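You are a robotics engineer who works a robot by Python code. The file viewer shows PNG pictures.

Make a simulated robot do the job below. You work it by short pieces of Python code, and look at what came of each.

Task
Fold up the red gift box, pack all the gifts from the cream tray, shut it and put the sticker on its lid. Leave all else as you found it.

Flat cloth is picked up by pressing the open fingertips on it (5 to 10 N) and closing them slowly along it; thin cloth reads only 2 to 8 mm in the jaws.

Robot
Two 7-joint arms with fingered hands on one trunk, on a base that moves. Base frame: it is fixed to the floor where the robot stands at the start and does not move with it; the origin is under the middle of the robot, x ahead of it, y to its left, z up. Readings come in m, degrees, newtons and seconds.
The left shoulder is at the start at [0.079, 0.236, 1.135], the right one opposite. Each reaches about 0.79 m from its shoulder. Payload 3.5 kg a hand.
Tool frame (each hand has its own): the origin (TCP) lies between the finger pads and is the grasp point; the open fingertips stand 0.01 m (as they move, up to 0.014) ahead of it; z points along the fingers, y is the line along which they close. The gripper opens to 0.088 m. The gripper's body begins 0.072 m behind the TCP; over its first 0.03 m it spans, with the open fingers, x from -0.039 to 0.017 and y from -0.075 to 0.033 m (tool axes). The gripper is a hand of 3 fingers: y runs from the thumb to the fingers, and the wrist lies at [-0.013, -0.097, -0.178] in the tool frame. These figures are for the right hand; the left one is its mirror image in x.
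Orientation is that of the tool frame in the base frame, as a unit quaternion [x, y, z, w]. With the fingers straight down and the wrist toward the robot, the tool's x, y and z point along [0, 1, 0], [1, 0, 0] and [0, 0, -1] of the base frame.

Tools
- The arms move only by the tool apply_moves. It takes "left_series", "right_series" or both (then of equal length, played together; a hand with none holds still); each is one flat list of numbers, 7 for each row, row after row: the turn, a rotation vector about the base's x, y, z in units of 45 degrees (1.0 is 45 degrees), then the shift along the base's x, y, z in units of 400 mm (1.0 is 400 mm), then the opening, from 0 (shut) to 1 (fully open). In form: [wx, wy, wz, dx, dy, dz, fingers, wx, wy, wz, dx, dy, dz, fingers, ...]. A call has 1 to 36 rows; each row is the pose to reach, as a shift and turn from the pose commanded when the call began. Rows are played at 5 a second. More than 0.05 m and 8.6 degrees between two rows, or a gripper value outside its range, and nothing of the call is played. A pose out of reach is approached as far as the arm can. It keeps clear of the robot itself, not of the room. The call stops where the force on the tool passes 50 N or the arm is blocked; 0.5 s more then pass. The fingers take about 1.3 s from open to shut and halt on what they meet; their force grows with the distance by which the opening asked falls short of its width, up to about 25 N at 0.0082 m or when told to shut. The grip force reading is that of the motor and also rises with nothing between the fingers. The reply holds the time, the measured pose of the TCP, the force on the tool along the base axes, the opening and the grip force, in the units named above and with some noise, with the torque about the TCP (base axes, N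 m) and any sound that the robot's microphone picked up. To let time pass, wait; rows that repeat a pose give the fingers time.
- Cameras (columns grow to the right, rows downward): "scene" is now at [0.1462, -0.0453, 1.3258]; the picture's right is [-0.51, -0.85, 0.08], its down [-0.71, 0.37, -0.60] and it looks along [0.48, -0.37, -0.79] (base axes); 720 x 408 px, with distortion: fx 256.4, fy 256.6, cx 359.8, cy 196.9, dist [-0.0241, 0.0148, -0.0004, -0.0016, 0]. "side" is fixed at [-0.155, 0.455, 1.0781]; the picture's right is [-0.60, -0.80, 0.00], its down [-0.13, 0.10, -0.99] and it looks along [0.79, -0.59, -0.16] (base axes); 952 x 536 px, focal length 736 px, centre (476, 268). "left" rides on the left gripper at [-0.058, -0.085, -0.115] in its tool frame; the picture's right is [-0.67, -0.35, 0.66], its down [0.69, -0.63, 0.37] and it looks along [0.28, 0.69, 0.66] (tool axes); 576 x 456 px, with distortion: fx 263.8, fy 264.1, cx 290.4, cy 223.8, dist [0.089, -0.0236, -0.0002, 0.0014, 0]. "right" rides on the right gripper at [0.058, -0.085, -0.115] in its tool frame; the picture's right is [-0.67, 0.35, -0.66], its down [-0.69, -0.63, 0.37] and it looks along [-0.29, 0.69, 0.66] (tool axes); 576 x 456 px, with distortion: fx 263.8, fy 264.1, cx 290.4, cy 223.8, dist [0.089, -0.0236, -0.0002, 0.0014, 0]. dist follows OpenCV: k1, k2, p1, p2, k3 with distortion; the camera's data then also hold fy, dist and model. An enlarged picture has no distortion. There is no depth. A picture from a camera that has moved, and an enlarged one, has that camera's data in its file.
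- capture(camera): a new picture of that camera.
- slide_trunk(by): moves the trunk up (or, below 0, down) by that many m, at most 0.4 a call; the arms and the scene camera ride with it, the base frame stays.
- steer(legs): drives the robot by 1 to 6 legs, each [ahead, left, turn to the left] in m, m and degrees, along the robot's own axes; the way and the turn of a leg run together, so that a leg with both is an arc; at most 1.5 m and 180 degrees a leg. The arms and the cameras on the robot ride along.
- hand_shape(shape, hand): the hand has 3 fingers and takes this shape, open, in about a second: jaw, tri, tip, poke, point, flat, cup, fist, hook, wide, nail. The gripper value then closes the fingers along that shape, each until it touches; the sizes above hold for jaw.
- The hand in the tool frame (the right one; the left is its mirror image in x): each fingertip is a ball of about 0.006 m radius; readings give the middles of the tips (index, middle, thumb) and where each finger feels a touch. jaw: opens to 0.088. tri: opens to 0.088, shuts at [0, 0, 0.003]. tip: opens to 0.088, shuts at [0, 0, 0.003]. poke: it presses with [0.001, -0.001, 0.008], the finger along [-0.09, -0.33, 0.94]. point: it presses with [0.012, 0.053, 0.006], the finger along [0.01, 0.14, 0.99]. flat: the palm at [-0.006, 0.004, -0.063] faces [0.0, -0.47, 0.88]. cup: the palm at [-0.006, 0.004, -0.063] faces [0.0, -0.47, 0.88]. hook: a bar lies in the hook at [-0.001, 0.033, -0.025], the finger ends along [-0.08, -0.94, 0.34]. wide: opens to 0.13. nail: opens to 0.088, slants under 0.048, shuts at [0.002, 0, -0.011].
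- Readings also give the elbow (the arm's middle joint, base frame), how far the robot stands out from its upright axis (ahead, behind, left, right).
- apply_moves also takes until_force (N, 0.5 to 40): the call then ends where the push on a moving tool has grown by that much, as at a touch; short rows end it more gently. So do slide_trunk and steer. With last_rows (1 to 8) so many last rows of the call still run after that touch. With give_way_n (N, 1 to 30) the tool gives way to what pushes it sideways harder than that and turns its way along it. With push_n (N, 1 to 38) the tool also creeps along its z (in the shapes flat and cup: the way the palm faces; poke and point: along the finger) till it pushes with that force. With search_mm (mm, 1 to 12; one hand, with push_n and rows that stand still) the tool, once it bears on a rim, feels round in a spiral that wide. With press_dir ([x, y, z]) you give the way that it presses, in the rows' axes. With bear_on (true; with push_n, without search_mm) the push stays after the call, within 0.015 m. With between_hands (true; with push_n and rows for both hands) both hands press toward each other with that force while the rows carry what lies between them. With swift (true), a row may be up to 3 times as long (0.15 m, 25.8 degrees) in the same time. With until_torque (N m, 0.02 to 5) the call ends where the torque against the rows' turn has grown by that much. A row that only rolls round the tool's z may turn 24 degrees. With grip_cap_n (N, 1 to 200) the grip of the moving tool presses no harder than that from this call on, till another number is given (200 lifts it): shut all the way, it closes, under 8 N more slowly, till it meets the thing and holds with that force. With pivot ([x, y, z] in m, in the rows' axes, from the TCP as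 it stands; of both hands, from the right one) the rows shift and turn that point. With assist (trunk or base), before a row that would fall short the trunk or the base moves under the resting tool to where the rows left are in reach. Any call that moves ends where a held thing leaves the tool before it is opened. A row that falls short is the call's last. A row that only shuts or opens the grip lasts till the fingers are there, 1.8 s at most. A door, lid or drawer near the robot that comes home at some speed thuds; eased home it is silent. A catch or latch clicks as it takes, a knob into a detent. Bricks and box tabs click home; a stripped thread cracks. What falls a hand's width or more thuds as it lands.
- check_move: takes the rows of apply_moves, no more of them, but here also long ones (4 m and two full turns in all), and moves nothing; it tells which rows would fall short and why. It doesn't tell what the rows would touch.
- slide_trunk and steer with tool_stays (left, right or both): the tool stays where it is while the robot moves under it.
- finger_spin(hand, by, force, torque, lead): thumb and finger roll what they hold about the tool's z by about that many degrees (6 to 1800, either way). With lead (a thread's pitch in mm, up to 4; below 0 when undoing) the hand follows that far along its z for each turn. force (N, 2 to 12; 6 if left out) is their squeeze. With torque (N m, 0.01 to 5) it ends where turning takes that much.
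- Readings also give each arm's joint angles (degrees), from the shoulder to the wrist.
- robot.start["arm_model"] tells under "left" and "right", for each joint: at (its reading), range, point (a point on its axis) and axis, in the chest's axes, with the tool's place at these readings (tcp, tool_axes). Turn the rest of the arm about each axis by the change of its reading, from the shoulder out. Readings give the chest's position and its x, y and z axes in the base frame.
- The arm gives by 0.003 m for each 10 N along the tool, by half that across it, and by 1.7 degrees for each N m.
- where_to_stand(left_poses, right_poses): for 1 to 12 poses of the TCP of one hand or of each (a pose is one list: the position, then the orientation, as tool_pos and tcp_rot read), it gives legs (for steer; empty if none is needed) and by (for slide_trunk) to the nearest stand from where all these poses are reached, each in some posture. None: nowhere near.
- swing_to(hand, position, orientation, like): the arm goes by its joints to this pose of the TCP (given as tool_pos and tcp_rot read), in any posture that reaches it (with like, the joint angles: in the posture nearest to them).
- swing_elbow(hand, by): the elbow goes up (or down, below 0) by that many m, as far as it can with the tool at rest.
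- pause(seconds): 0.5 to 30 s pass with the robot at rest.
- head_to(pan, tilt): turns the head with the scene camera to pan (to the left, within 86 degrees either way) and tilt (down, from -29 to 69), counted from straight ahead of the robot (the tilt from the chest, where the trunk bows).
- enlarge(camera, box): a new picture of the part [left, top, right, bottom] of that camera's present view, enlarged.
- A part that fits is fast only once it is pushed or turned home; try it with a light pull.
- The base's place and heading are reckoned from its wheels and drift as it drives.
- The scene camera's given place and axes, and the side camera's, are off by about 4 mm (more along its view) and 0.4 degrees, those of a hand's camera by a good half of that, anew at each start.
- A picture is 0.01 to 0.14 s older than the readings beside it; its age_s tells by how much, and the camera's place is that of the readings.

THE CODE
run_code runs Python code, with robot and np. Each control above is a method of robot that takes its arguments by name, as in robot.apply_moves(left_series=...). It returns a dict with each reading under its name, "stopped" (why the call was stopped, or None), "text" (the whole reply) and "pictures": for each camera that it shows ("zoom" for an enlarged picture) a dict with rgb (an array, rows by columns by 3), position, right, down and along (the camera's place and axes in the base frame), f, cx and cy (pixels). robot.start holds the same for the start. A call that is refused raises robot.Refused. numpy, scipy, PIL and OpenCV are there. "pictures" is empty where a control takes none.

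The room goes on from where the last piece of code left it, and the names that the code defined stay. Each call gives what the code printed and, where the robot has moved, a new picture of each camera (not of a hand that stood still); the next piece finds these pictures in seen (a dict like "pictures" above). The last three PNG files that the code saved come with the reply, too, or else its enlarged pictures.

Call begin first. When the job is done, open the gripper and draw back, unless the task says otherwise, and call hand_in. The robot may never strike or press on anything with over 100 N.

Request:
begin()

```text
The code runs in /workdir/runs/start0.
t: 0.0
left_tool_pos: [0.5601, 0.0173, 1.0627]
left_tcp_rot: [0.707, 0.708, -0.001, -0.001]
left_wrist_force: [0.1, -0.3, 0.1]
left_moment: [0.01, 0.0, -0.01]
left_opening: 0.0873
left_finger_force: 0.1
left_shape: jaw
left_fingertips: [[-0.0053, 0.0487, 0.0022], [0.0089, 0.0497, 0.0027], [0.0002, -0.0502, 0.0009]]
left_joint angles: [73.4, -13.0, 2.9, 93.1, 52.0, -160.3, 85.0]
left_elbow: [0.3187, 0.1027, 1.0072]
right_tool_pos: [0.3708, -0.3794, 0.8974]
right_tcp_rot: [0.706, 0.708, -0.002, -0.001]
right_wrist_force: [0.2, -0.1, -0.2]
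right_moment: [-0.01, -0.02, -0.02]
right_opening: 0.0876
right_finger_force: 0.0
right_shape: jaw
right_fingertips: [[0.0058, 0.0494, 0.0021], [-0.0091, 0.0499, 0.0028], [-0.0008, -0.0496, 0.001]]
right_joint angles: [2.7, 128.7, -27.5, 138.4, 34.4, -27.8, 106.4]
right_elbow: [0.1104, -0.4804, 1.296]
trunk travel left (down, up): [-0.207, 0.247]
robot x, y, heading: [-0.0038, 0.001, -0.0]
stands out: [0.624, 0.23, 0.317, 0.562]
chest position: [0.0214, -0.0026, 1.1301]
chest axes: [[0.9865, 0.0003, -0.164], [0.0, 1.0, 0.0017], [0.164, -0.0017, 0.9865]]
head pan, tilt: [-31.4, 44.6]
at 0 s; pictures: scene, right, left, side
```

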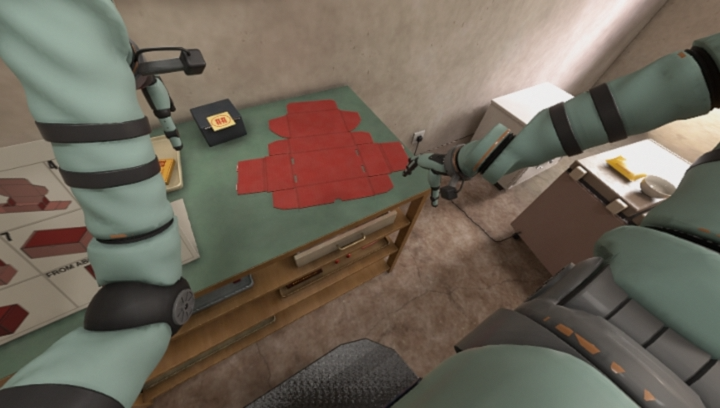

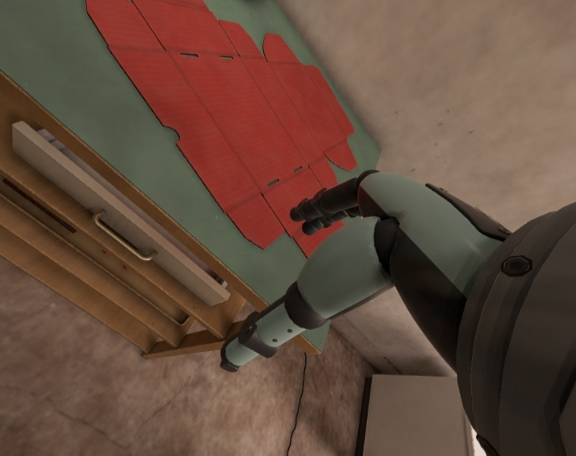

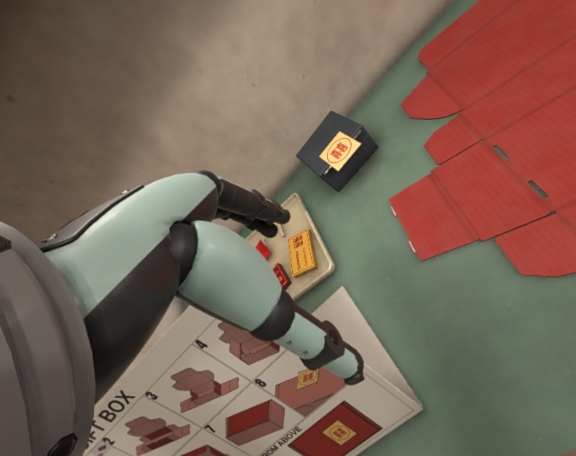

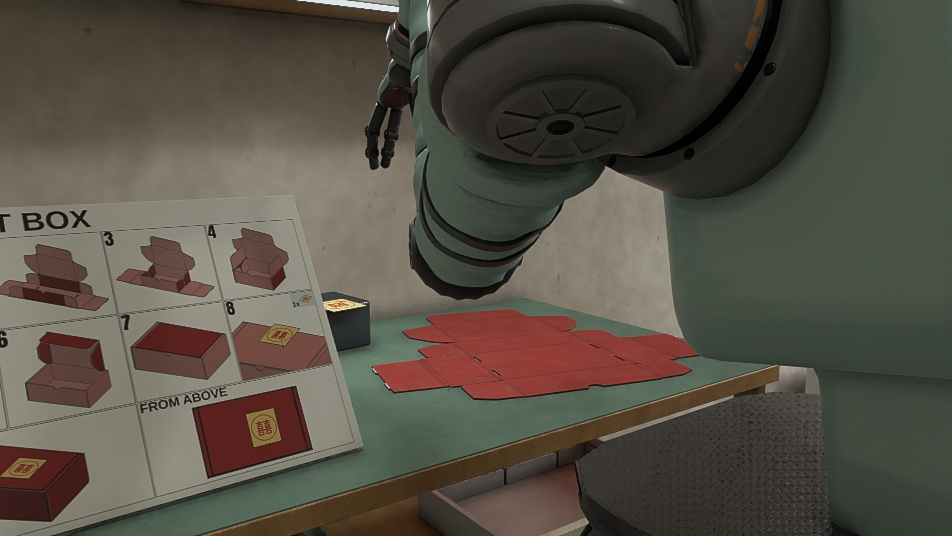

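```python
import numpy as np, json
from PIL import Image
print(robot.start.keys())
print(json.dumps(robot.start["arm_model"], default=lambda o: np.asarray(o).tolist())[:3000])
for k,v in robot.start["pictures"].items():
    print(k, {kk:(vv if kk!='rgb' else vv.shape) for kk,vv in v.items()})
r=robot.enlarge(camera="side", box=[0,180,380,536])
Image.fromarray(r["pictures"]["zoom"]["rgb"]).save("z1.png")
print(r["pictures"]["zoom"]["rgb"].shape)
r=robot.enlarge(camera="scene", box=[220,80,430,220])
Image.fromarray(r["pictures"]["zoom"]["rgb"]).save("z2.png")
print({kk:(vv if kk!='rgb' else vv.shape) for kk,vv in r["pictures"]["zoom"].items()})
r=robot.enlarge(camera="left", box=[230,90,400,320])
Image.fromarray(r["pictures"]["zoom"]["rgb"]).save("z3.png")
print(r["text"])
```

```text
dict_keys(['stopped', 'text', 't', 'left_tool_pos', 'left_tcp_rot', 'left_wrist_force', 'left_moment', 'left_opening', 'left_finger_force', 'left_shape', 'left_fingertips', 'left_joint angles', 'left_elbow', 'right_tool_pos', 'right_tcp_rot', 'right_wrist_force', 'right_moment', 'right_opening', 'right_finger_force', 'right_shape', 'right_fingertips', 'right_joint angles', 'right_elbow', 'trunk travel left (down, up)', 'robot x, y, heading', 'stands out', 'chest position', 'chest axes', 'head pan, tilt', 'pictures', 'arm_model'])
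{"left": {"at": [73.35, -13.02, 2.87, 93.08, 51.97, -160.32, 85.04], "range": [[-66.0, 170.0], [-23.0, 147.0], [-147.0, 147.0], [2.0, 144.0], [-164.0, 164.0], [-164.0, 164.0], [-172.0, 172.0]], "point": [[0.0367, 0.175, 0.0005], [0.0557, 0.2382, 0.014], [0.1306, 0.2013, -0.0205], [0.3142, 0.1083, -0.0745], [0.3626, 0.0764, 0.002], [0.4137, 0.0345, 0.1848], [0.4536, 0.0345, 0.147]], "axis": [[0.0006, -0.9558, -0.2939], [0.2838, -0.2816, 0.9166], [-0.8289, 0.4084, 0.3822], [-0.4672, -0.8813, -0.0715], [-0.2626, 0.2155, -0.9405], [-0.9564, -0.0754, -0.2821], [-0.7259, 0.0018, 0.6878]], "slides": [false, false, false, false, false, false, false], "tcp": [0.5387, 0.0215, 0.0256], "tool_axes": [[0.0002, 1.0, -0.0024], [0.9862, 0.0002, 0.1658], [0.1658, -0.0024, -0.9862]]}, "right": {"at": [2.73, 128.65, -27.48, 138.4, 34.44, -27.79, 106.4], "range": [[-66.0, 170.0], [-23.0, 147.0], [-147.0, 147.0], [2.0, 144.0], [-164.0, 164.0], [-164.0, 164.0], [-172.0, 172.0]], "point": [[0.0366, -0.171, 0.0011], [0.0375, -0.2384, 0.0012], [0.0358, -0.3089, 0.0578], [0.0579, -0.4813, 0.1805], [0.1335, -0.4656, 0.1236], [0.2535, -0.3879, -0.0081], [0.2934, -0.388, -0.046]], "axis": [[-0.0011, -0.9548, 0.2972], [-0.9987, -0.0139, -0.0483], [-0.0194, -0.78, 0.6255], [0.4197, 0.5615, 0.7132], [0.617, 0.3998, -0.6778], [0.9343, 0.2461, 0.2578], [0.7256, -0.0016, -0.6881]], "slides": [false, false, false, false, false, false, false], "tcp": [0.3784, -0.3757, -0.1675], "tool_axes": [[-0.0008, 1.0, -0.0033], [0.9862, 0.0014, 0.1654], [0.1654, -0.0031, -0.9862]]}}
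scene {'position': array([ 0.1462, -0.0453,  1.3258]), 'right': array([-0.5137, -0.8538,  0.0839]), 'down': array([-0.708 ,  0.3667, -0.6035]), 'along': array([ 0.4846, -0.3695, -0.7929]), 'f': 256.4, 'cx': 359.8, 'cy': 196.9, 'fy': 256.6, 'dist': array([-0.0241,  0.0148, -0.0004, -0.0016,  0.    ]), 'model': 'radial', 'age_s': 0.038, 'rgb': (408, 720, 3)}
right {'position': array([ 0.2856, -0.3209,  1.0155]), 'right': array([ 0.3505, -0.6691,  0.6555]), 'down': array([-0.6284, -0.6868, -0.3651]), 'along': array([ 0.6945, -0.2839, -0.6612]), 'f': 263.8, 'cx': 290.4, 'cy': 223.8, 'fy': 264.1, 'dist': array([ 0.089 , -0.0236, -0.0002,  0.0014,  0.    ]), 'model': 'radial', 'age_s': 0.046, 'rgb': (456, 576, 3)}
left {'position': array([ 0.4749, -0.0402,  1.1806]), 'right': array([-0.3484, -0.6694, -0.6562]), 'down': array([-0.6297,  0.6857, -0.3651]), 'along': array([ 0.6943,  0.2859, -0.6604]), 'f': 263.8, 'cx': 290.4, 'cy': 223.8, 'fy': 264.1, 'dist': array([ 0.089 , -0.0236, -0.0002,  0.0014,  0.    ]), 'model': 'radial', 'age_s': 0.034, 'rgb': (456, 576, 3)}
side {'position': array([-0.155 ,  0.455 ,  1.0781]), 'right': array([-0.5961, -0.8029,  0.    ]), 'down': array([-0.1305,  0.0969, -0.9867]), 'along': array([ 0.7922, -0.5882, -0.1626]), 'f': 736.3, 'cx': 476.0, 'cy': 268.0, 'age_s': 0.036, 'rgb': (536, 952, 3)}
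(536, 952, 3)
{'position': array([ 0.1462, -0.0453,  1.3258]), 'right': array([-0.5137, -0.8538,  0.0839]), 'down': array([-0.708 ,  0.3667, -0.6035]), 'along': array([ 0.4846, -0.3695, -0.7929]), 'f': 749.8, 'cx': 461.9, 'cy': 343.5, 'age_s': 0.038, 'rgb': (411, 720, 3)}
2.01 times; it has an f, cx and cy of its own
at 0 s; pictures: z1.png, z2.png, z3.png
```

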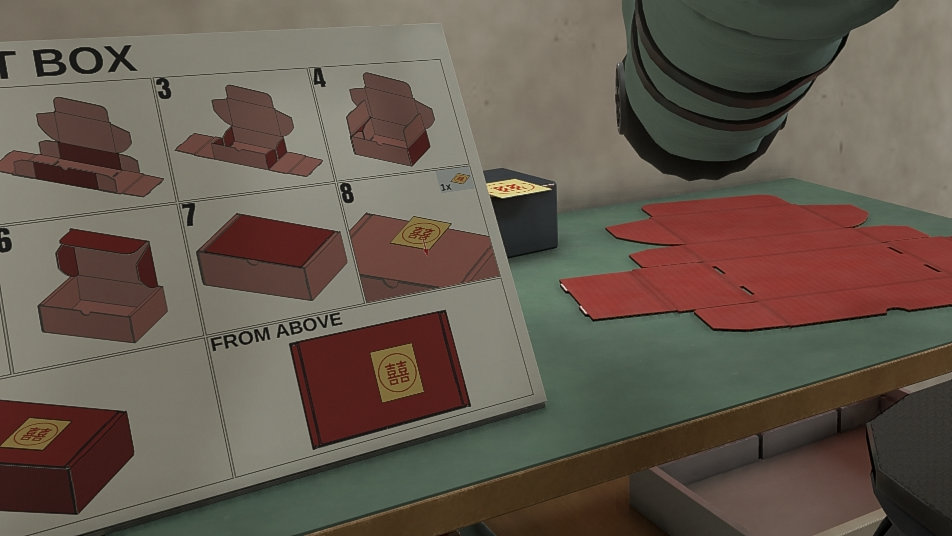

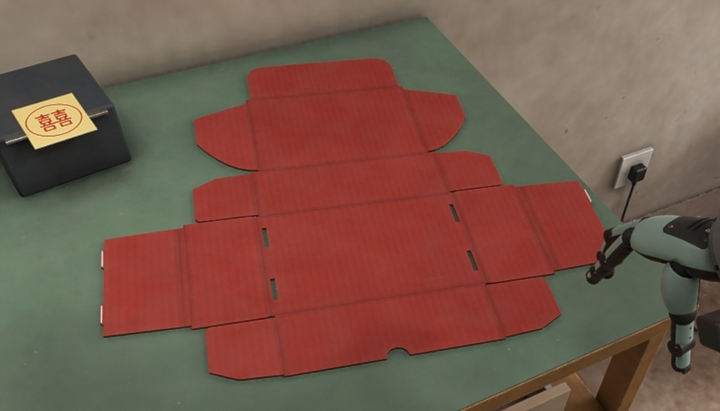

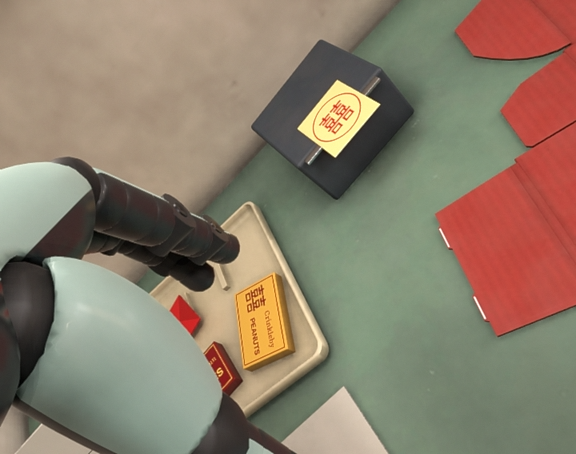

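```python
import cv2
from scipy.spatial.transform import Rotation as Rot
np.set_printoptions(precision=4, suppress=True, linewidth=150)
def save(p,name):
    Image.fromarray(p["rgb"] if isinstance(p,dict) else p).save(name)
def ray(p,u,v):
    f=p['f']; fy=p.get('fy',f)
    if 'dist' in p and p['dist'] is not None:
        K=np.array([[f,0,p['cx']],[0,fy,p['cy']],[0,0,1]])
        xy=cv2.undistortPointsIter(np.array([[[u,v]]],float),K,np.array(p['dist'],float),None,None,(3,50,1e-9))[0,0]
    else:
        xy=[(u-p['cx'])/f,(v-p['cy'])/fy]
    d=xy[0]*np.array(p['right'])+xy[1]*np.array(p['down'])+np.array(p['along'])
    return np.array(p['position']), d/np.linalg.norm(d)
def onz(p,u,v,z):
    o,d=ray(p,u,v); return o+d*(z-o[2])/d[2]
def proj(p,X):
    X=np.atleast_2d(X)-np.array(p['position'])
    x=X@np.array(p['right']); y=X@np.array(p['down']); z=X@np.array(p['along'])
    x=x/z;y=y/z
    if 'dist' in p and p['dist'] is not None:
        k1,k2,p1,p2,k3=p['dist']; r2=x*x+y*y; g=1+k1*r2+k2*r2*r2+k3*r2**3
        x,y=x*g+2*p1*x*y+p2*(r2+2*x*x), y*g+p1*(r2+2*y*y)+2*p2*x*y
    return np.stack([p['cx']+p['f']*x,p['cy']+p.get('fy',p['f'])*y],1)
def tri(*obs):
    A=np.zeros((3,3));b=np.zeros(3);rs=[]
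    for p,u,v in obs:
        o,d=ray(p,u,v); M=np.eye(3)-np.outer(d,d); A+=M;b+=M@o; rs.append((o,M))
    X=np.linalg.solve(A,b)
    return X,[float(np.linalg.norm(M@(X-o))) for o,M in rs]
S0=robot.start["pictures"]
r=robot.head_to(pan=35,tilt=45)
print(r["text"])
p=robot.capture(camera="scene")["pictures"]["scene"]; save(p,"a.png")
```

```text
t: 1.8
left_tool_pos: [0.5598, 0.0172, 1.063]
left_tcp_rot: [0.707, 0.708, -0.001, -0.001]
left_wrist_force: [-1.1, -0.2, -0.1]
left_moment: [0.05, -0.02, -0.03]
left_opening: 0.0873
left_finger_force: 0.1
left_shape: jaw
left_fingertips: [[-0.0053, 0.0487, 0.0022], [0.0089, 0.0497, 0.0027], [0.0002, -0.0502, 0.0009]]
left_joint angles: [73.4, -13.2, 3.0, 93.0, 51.9, -160.6, 85.1]
left_elbow: [0.3159, 0.1082, 1.0075]
right_tool_pos: [0.3705, -0.3791, 0.8975]
right_tcp_rot: [0.706, 0.708, -0.002, -0.003]
right_wrist_force: [-0.5, 0.2, -0.9]
right_moment: [-0.01, -0.02, 0.01]
right_opening: 0.0876
right_finger_force: 0.0
right_shape: jaw
right_fingertips: [[0.0058, 0.0494, 0.0021], [-0.0091, 0.0499, 0.0028], [-0.0008, -0.0496, 0.001]]
right_joint angles: [2.7, 128.7, -27.5, 138.4, 34.5, -27.7, 106.4]
right_elbow: [0.1086, -0.4787, 1.2963]
trunk travel left (down, up): [-0.207, 0.247]
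robot x, y, heading: [-0.0038, 0.001, -0.0]
stands out: [0.624, 0.23, 0.317, 0.562]
chest position: [0.0214, -0.0025, 1.1301]
chest axes: [[0.9865, 0.0003, -0.164], [0.0, 1.0, 0.0017], [0.164, -0.0017, 0.9865]]
head pan, tilt: [35.0, 45.0]
at 2 s; pictures: scene, side, a.png
```

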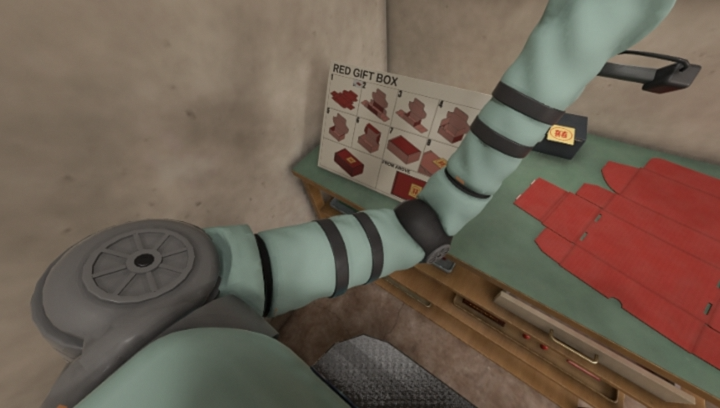

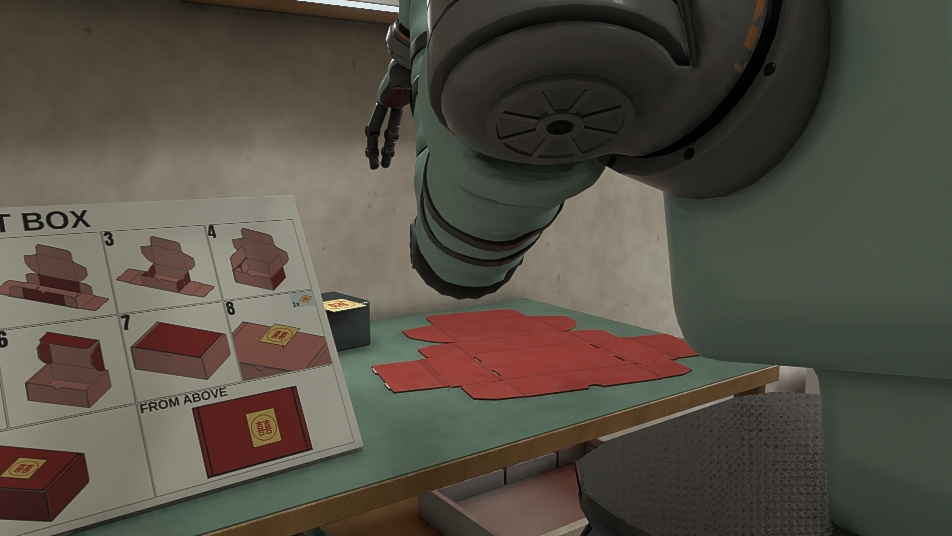

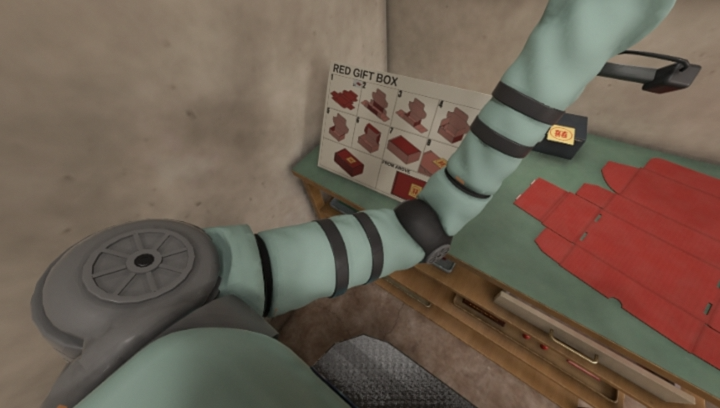

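```python
def zoom(cam,box,name=None):
    p=robot.enlarge(camera=cam, box=list(box))["pictures"]["zoom"]
    if name: save(p,name)
    return p
SA=p
zoom("scene",[320,60,440,128],"z1.png")
zoom("scene",[320,105,440,180],"z2.png")
zoom("side",[0,220,200,330],"z3.png")
```

```text
at 2 s; pictures: z1.png, z2.png, z3.png
```

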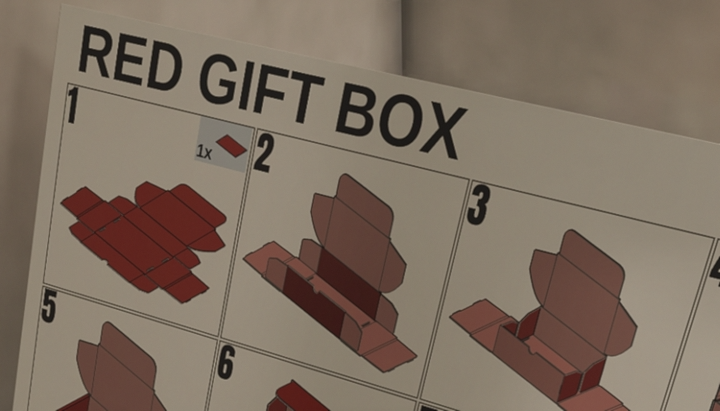

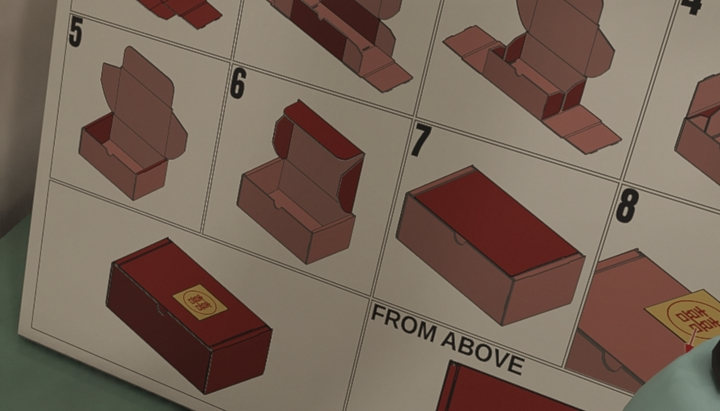

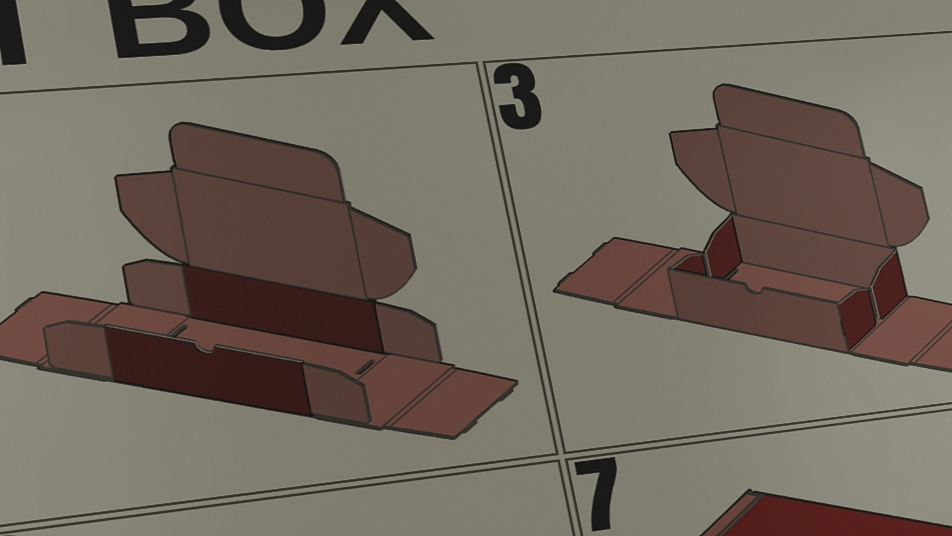

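```python
zoom("side",[160,215,340,320],"z1.png")
zoom("side",[0,310,240,420],"z2.png")
zoom("side",[130,280,370,490],"z3.png")
```

```text
at 2 s; pictures: z1.png, z2.png, z3.png
```

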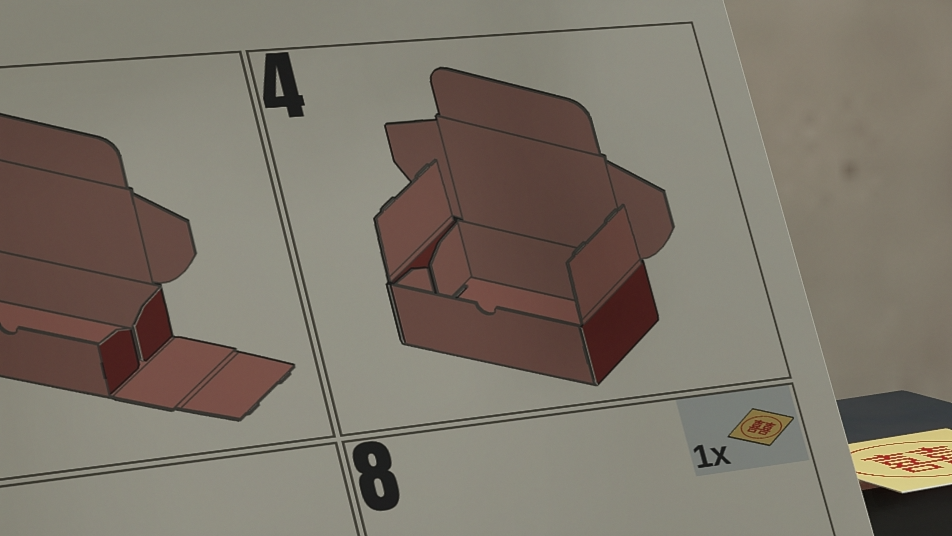

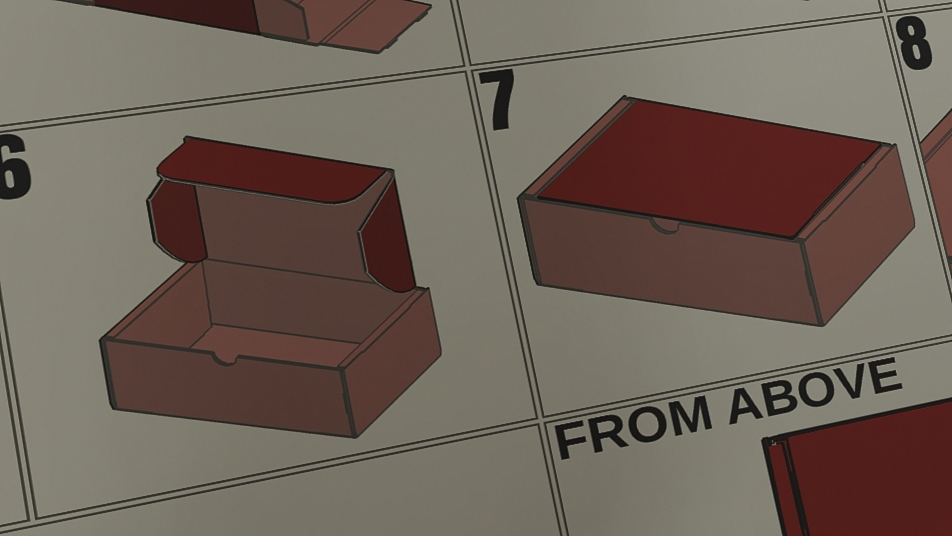

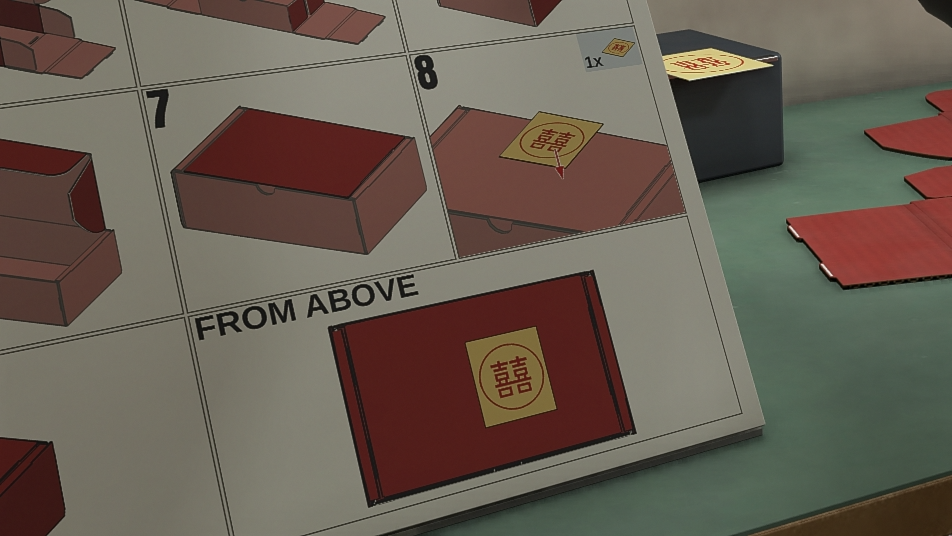

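```python
FA=zoom("side",[180,375,330,490],"fromabove.png")
r=robot.head_to(pan=-28,tilt=48)
SB=robot.capture(camera="scene")["pictures"]["scene"]
Z1=zoom("scene",[230,60,450,210],"z1.png")
Z2=zoom("side",[360,290,720,410],"z2.png")
```

```text
at 4 s; pictures: scene, side, fromabove.png, z1.png, z2.png
```

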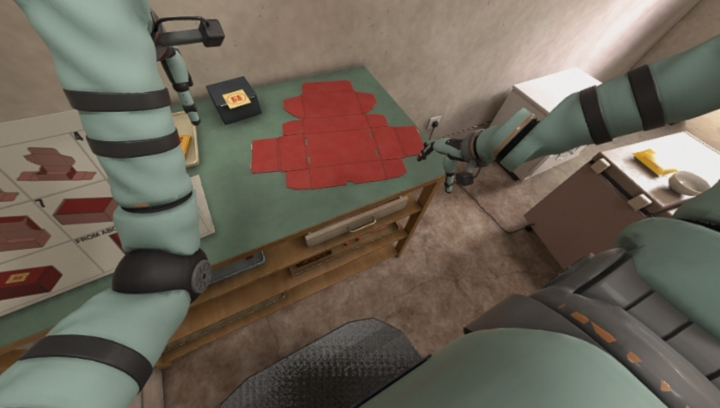

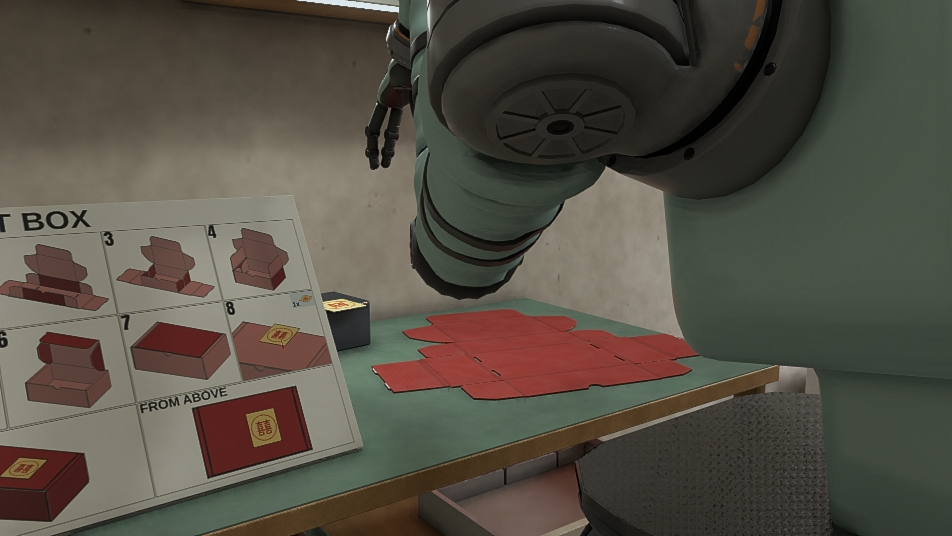

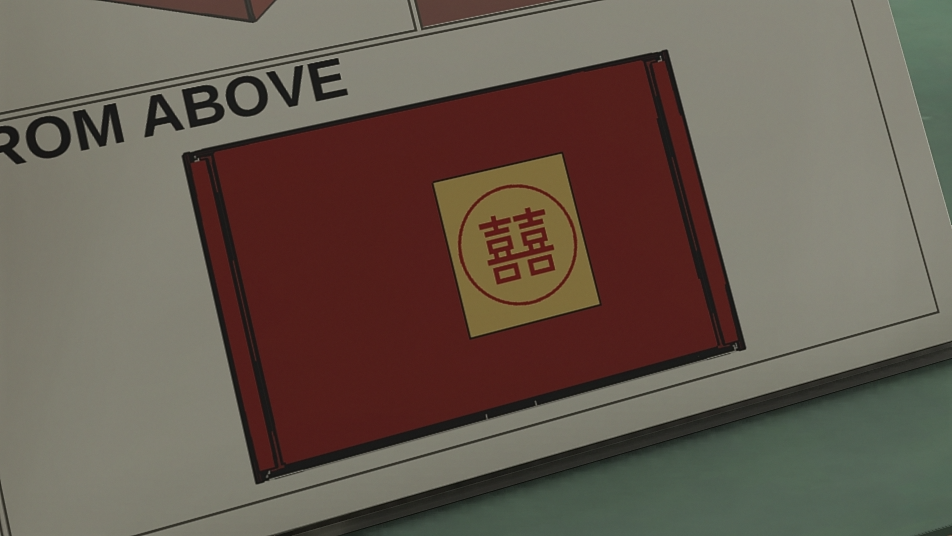

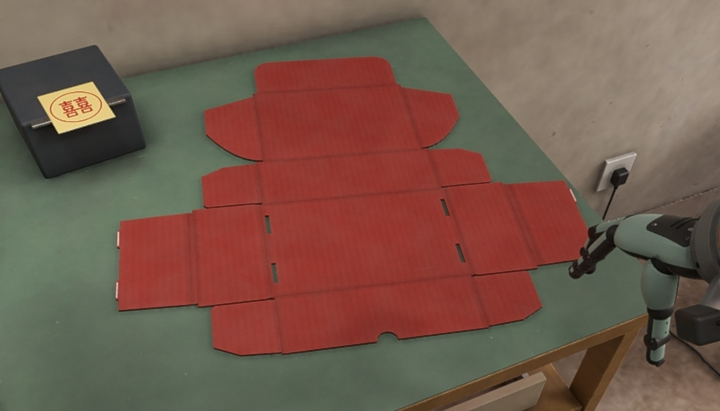

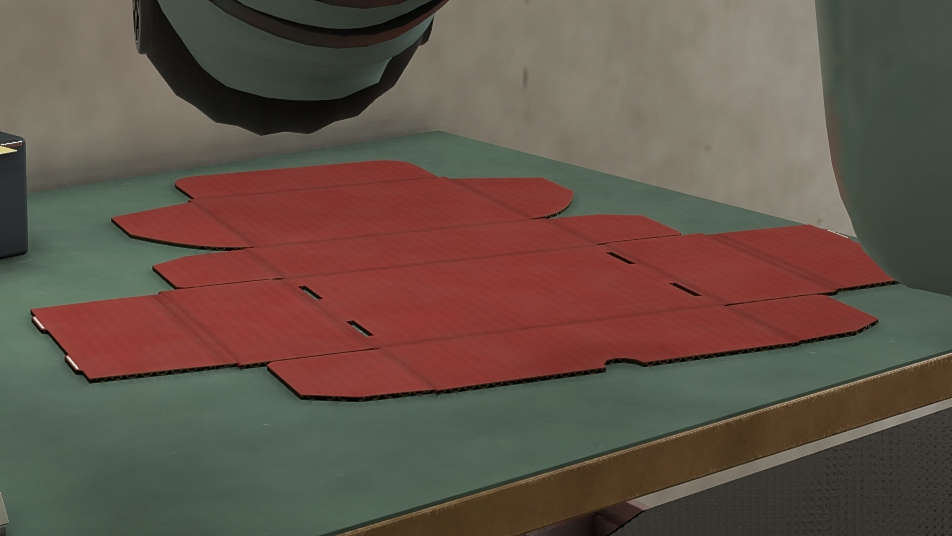

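```python
pairs=[((268,224),(311,292)),((274,273),(360,328)),((445,207),(621,257)),((460,253),(685,289)),((119,310),(89,378)),((120,221),(31,310)),((215,348),(302,396)),((425,17),(438,131))]
for a,b in pairs:
    print(tri((Z1,*a),(Z2,*b)))
def rect(p,z,x0,x1,y0,y1,s=2000,grid=0.05):
    H=int((x1-x0)*s);W=int((y1-y0)*s)
    xs=x1-(np.arange(H)+0.5)/s; ys=y1-(np.arange(W)+0.5)/s
    X,Y=np.meshgrid(xs,ys,indexing='ij')
    P=np.stack([X.ravel(),Y.ravel(),np.full(X.size,z)],1)
    uv=proj(p,P).reshape(H,W,2).astype(np.float32)
    im=cv2.remap(p['rgb'],uv[...,0],uv[...,1],cv2.INTER_CUBIC)
    if grid:
        for x in np.arange(np.ceil(x0/grid)*grid,x1,grid):
            r_=int((x1-x)*s); cv2.line(im,(0,r_),(W,r_),(255,255,0),1); cv2.putText(im,"%.2f"%x,(2,r_-2),0,0.4,(255,255,255),1)
        for y in np.arange(np.ceil(y0/grid)*grid,y1,grid):
            c=int((y1-y)*s); cv2.line(im,(c,0),(c,H),(255,255,0),1); cv2.putText(im,"%.2f"%y,(c+2,12),0,0.4,(255,255,255),1)
    return im
Hm=cv2.getPerspectiveTransform(np.float32([[183,153],[667,50],[746,349],[257,484]]),np.float32([[0,0],[1,0],[1,1],[0,1]]))
print(cv2.perspectiveTransform(np.float32([[[433,182],[562,152],[601,305],[471,339],[517,244]]]),Hm))
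```

```text
(array([ 0.7132, -0.1976,  0.7561]), [0.00448843234646615, 0.004488432346466055])
(array([ 0.6416, -0.1769,  0.7567]), [0.004112918919636296, 0.0041129189196362275])
(array([ 0.6572, -0.3938,  0.7577]), [0.004698445447259461, 0.004698445447259205])
(array([ 0.5862, -0.3735,  0.7578]), [0.00458472978096706, 0.004584729780966692])
(array([ 0.6594, -0.0186,  0.7552]), [0.004648388726755883, 0.004648388726755744])
(array([ 0.7823, -0.0523,  0.7545]), [0.004240318183869051, 0.004240318183868975])
(array([ 0.5752, -0.0892,  0.7552]), [0.004479671711928317, 0.004479671711928285])
(array([ 1.0361, -0.5703,  0.7507]), [0.005940439461439642, 0.005940439461439516])
[[[0.4546 0.2523]
  [0.7257 0.2506]
  [0.726  0.7489]
  [0.4544 0.7496]
  [0.5892 0.5005]]]
at 4 s; pictures: none, as the robot has not moved
```

```python
save(rect(Z1,0.755,0.45,1.05,-0.62,0.05,s=1500),"r1.png")
save(rect(SB,0.752,0.2,1.2,-0.7,0.5,s=900,grid=0.1),"r2.png")
save(rect(S0['left'],0.752,0.2,1.2,-0.7,0.5,s=900,grid=0.1),"r3.png")
```

```text
at 4 s; pictures: r1.png, r2.png, r3.png
```

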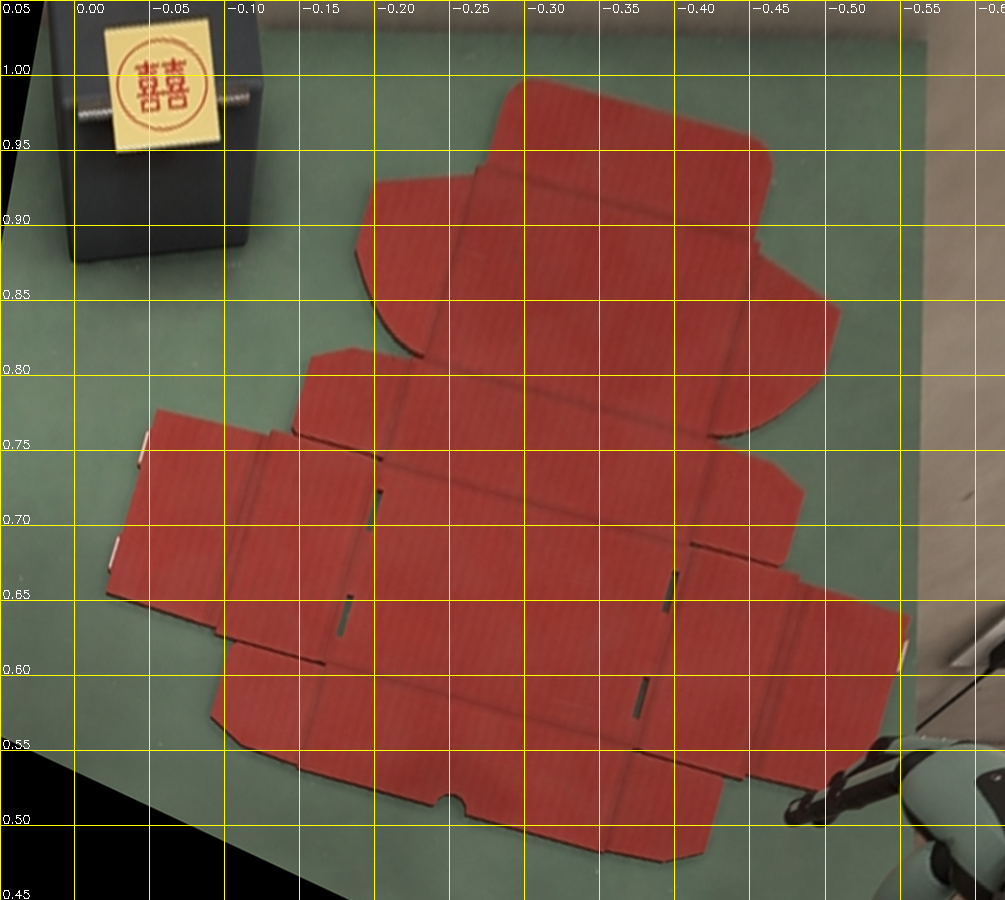

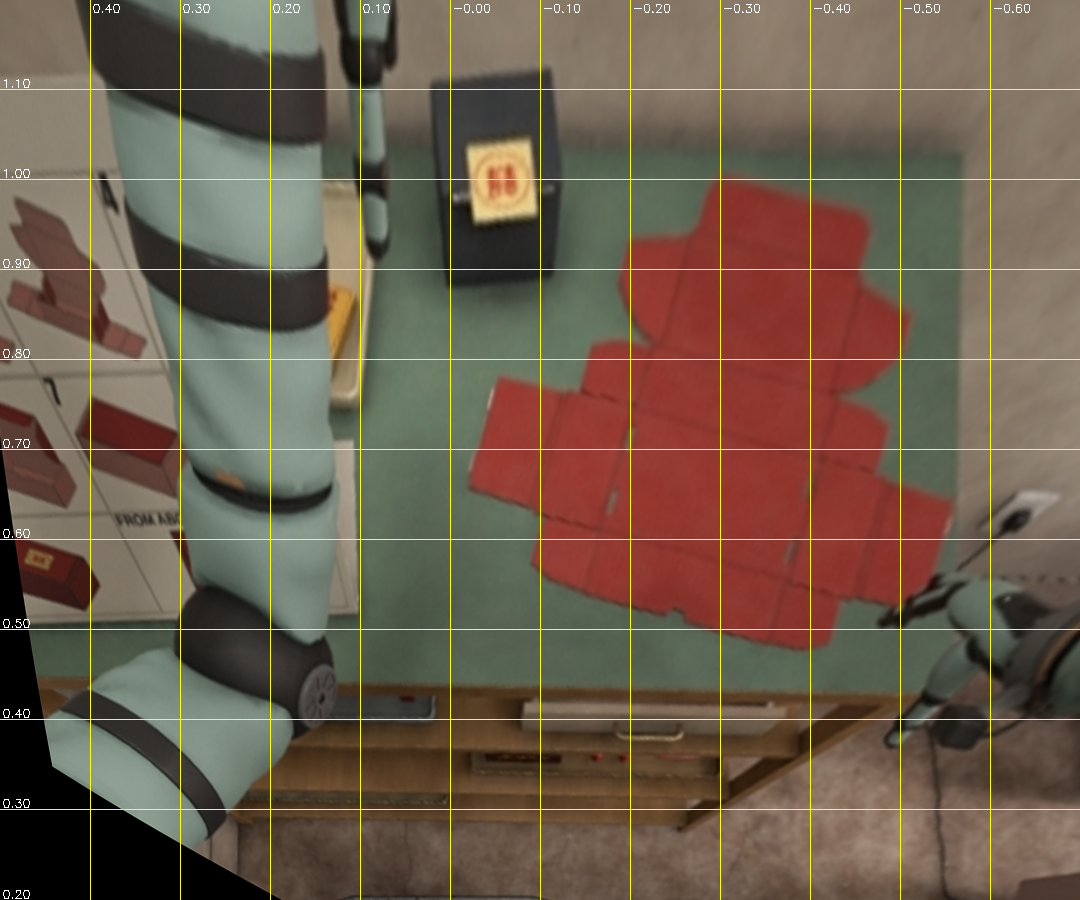

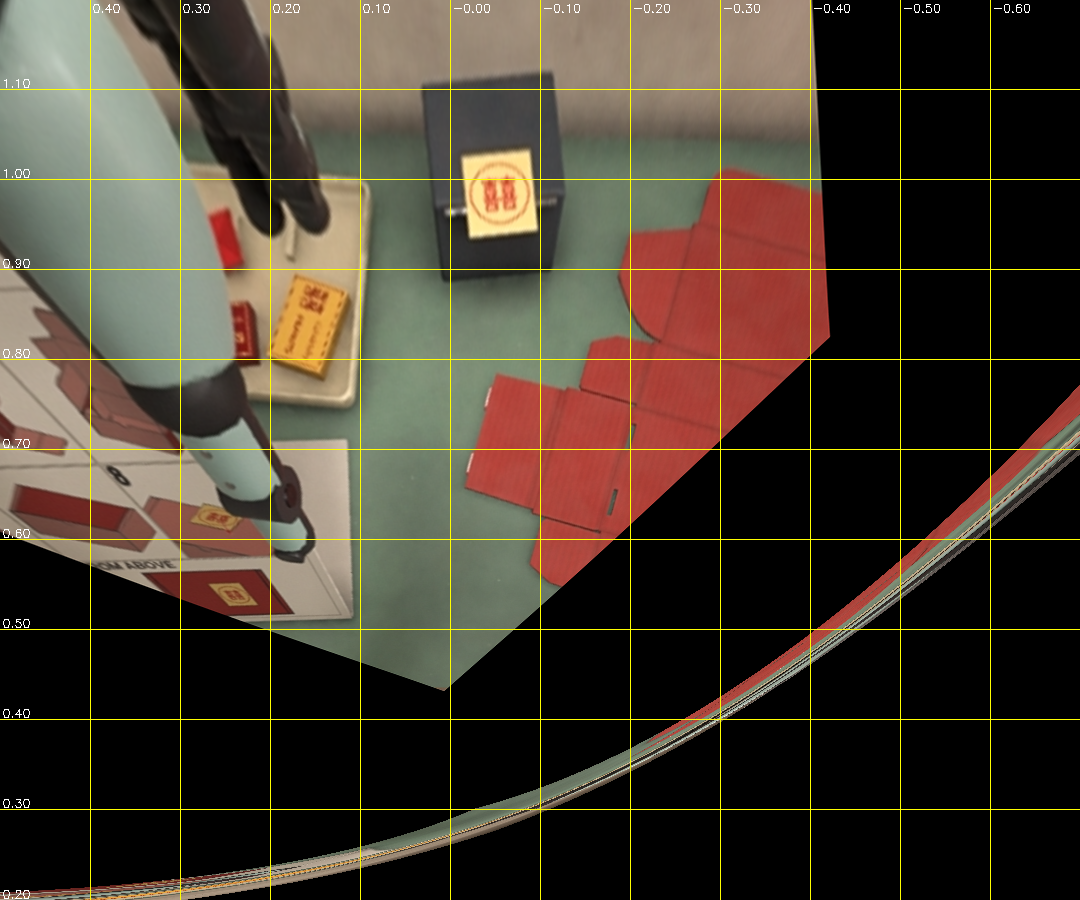

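```python
import time
print([m for m in dir(robot) if not m.startswith('_')])
robot.head_to(pan=-70,tilt=40)
pa=robot.capture(camera="scene")["pictures"]["scene"]; save(pa,"a.png")
robot.head_to(pan=0,tilt=69)
pb=robot.capture(camera="scene")["pictures"]["scene"]; save(pb,"b.png")
robot.head_to(pan=0,tilt=15)
pc=robot.capture(camera="scene")["pictures"]["scene"]; save(pc,"c.png")
```

```text
['Refused', 'start']
at 8 s; pictures: scene, side, a.png, b.png, c.png
```

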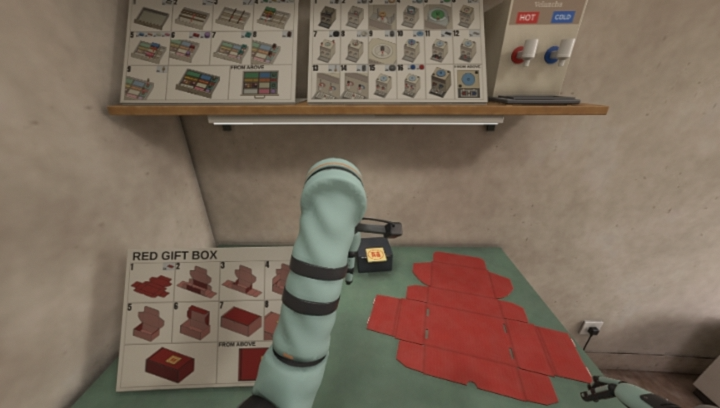

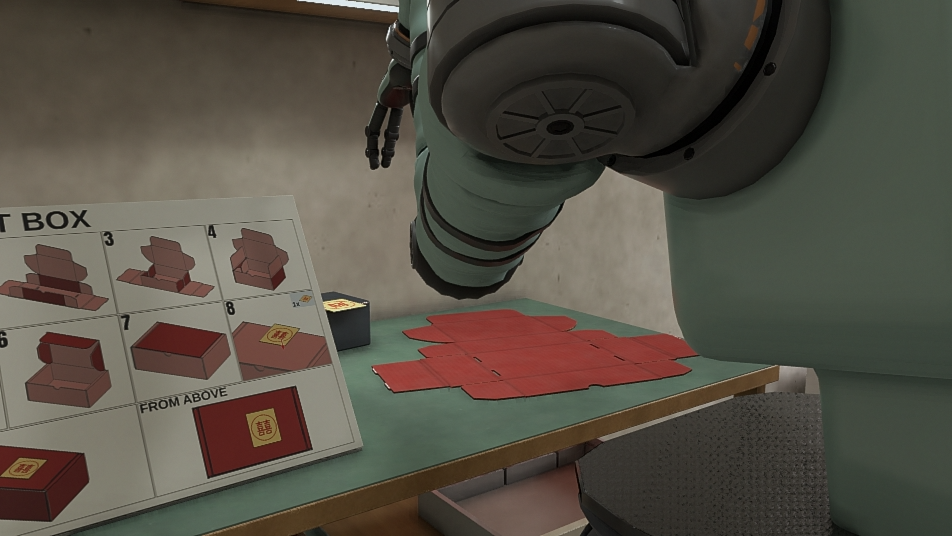

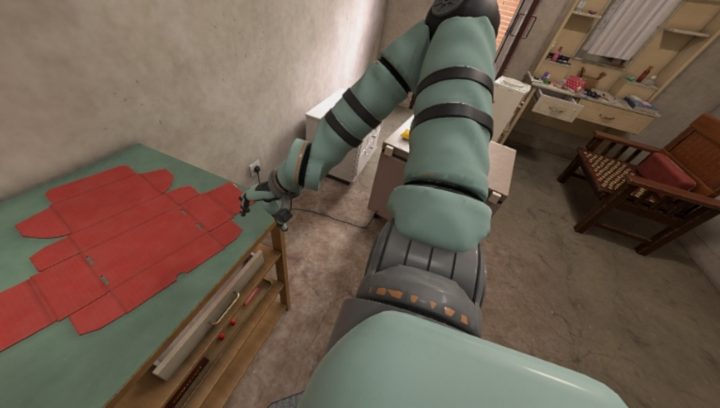

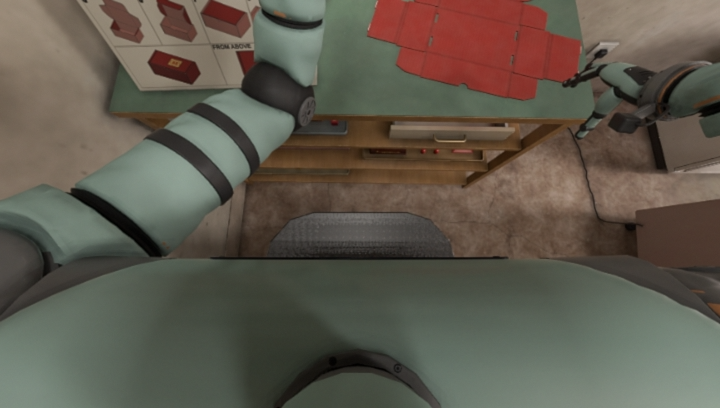

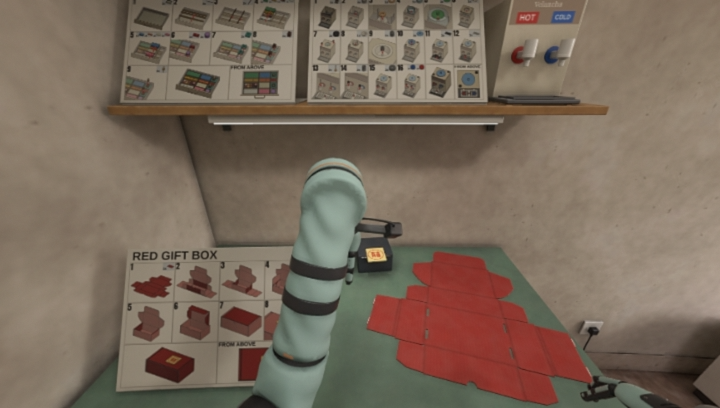

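```python
sd=S0['side']
print("knee",tri((pb,310,213),(sd,580,462)), tri((pb,415,213),(sd,745,395)))
print("shelf", tri((pc,608,110),(pc,608,110)) if False else "")
for u,v in [(108,113),(608,113),(210,122),(502,122)]:
    o,d=ray(pc,u,v); print([ (o+d*(x-o[0])/d[0]).round(3) for x in (0.7,0.8,0.9)])
for u,v in [(182,0),(390,25),(300,0),(395,15)]:
    o,d=ray(sd,u,v); print('side',[ (o+d*(x-o[0])/d[0]).round(3) for x in (0.7,0.8,0.9,1.03)])
print("sheet top right", tri((sd,294,196),(S0['left'],344,287)))
print("sheet bottom right", tri((sd,362,447),(S0['left'],424,408)))
AM=robot.start["arm_model"]
def fk_chest(side,q):
    m=AM[side]; R=np.eye(3); t=np.zeros(3); pts=[];axs=[]
    for i in range(7):
        a=np.array(m['axis'][i]); p_=np.array(m['point'][i])
        pts.append(R@p_+t); axs.append(R@a)
        Ri=Rot.from_rotvec(a/np.linalg.norm(a)*np.radians(q[i]-m['at'][i])).as_matrix()
        t=R@(p_-Ri@p_)+t; R=R@Ri
    return R@np.array(m['tcp'])+t, R@np.array(m['tool_axes']).T, np.array(pts), np.array(axs)
st=robot.start
Rc=np.array(st['chest axes']).T; pc_=np.array(st['chest position'])
for s in ('left','right'):
    p_,R_,pts,axs=fk_chest(s,st[s+'_joint angles']); print(Rc@p_+pc_, Rot.from_matrix(Rc@R_).as_quat(), (Rc@pts.T).T+pc_)
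```

```text
knee (array([0.198 , 0.0908, 0.8516]), [0.007226282753748859, 0.007226282753748852]) (array([ 0.1921, -0.094 ,  0.8674]), [0.002747952447721648, 0.002747952447721611])
shelf 
[array([0.7  , 0.489, 1.31 ]), array([0.8  , 0.583, 1.299]), array([0.9  , 0.678, 1.288])]
[array([ 0.7  , -0.492,  1.31 ]), array([ 0.8  , -0.586,  1.299]), array([ 0.9  , -0.68 ,  1.287])]
[array([0.7  , 0.294, 1.293]), array([0.8  , 0.351, 1.279]), array([0.9  , 0.408, 1.264])]
[array([ 0.7  , -0.286,  1.293]), array([ 0.8  , -0.341,  1.278]), array([ 0.9  , -0.395,  1.264])]
side [array([0.7  , 0.215, 1.234]), array([0.8  , 0.187, 1.252]), array([0.9  , 0.159, 1.27 ]), array([1.03 , 0.122, 1.294])]
side [array([ 0.7  , -0.042,  1.232]), array([ 0.8  , -0.101,  1.25 ]), array([ 0.9  , -0.159,  1.268]), array([ 1.03 , -0.234,  1.292])]
side [array([0.7  , 0.079, 1.249]), array([0.8  , 0.035, 1.269]), array([ 0.9  , -0.009,  1.289]), array([ 1.03 , -0.066,  1.315])]
side [array([ 0.7  , -0.05 ,  1.245]), array([ 0.8  , -0.109,  1.265]), array([ 0.9  , -0.168,  1.284]), array([ 1.03 , -0.245,  1.31 ])]
sheet top right (array([0.6101, 0.0805, 0.9962]), [0.05668107050541538, 0.05668107050541533])
sheet bottom right (array([0.5138, 0.1067, 0.7608]), [0.0028131880466832847, 0.0028131880466832535])
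[0.5571 0.019  1.0675] [0.7073 0.7069 0.0005 0.0014] [[0.0577 0.1724 1.1249]
 [0.0787 0.2356 1.1352]
 [0.1469 0.1988 1.0889]
 [0.3193 0.106  1.0055]
 [0.3795 0.074  1.073 ]
 [0.4597 0.0319 1.245 ]
 [0.4929 0.0319 1.2012]]
[ 0.3671 -0.3782  0.9021] [ 0.7065  0.7077 -0.0007  0.0014] [[ 0.0577 -0.1736  1.1249]
 [ 0.0586 -0.241   1.1247]
 [ 0.0662 -0.3115  1.1808]
 [ 0.1082 -0.484   1.298 ]
 [ 0.1734 -0.4683  1.2295]
 [ 0.2701 -0.3905  1.0799]
 [ 0.3032 -0.3906  1.0359]]
at 8 s; pictures: none, as the robot has not moved
```

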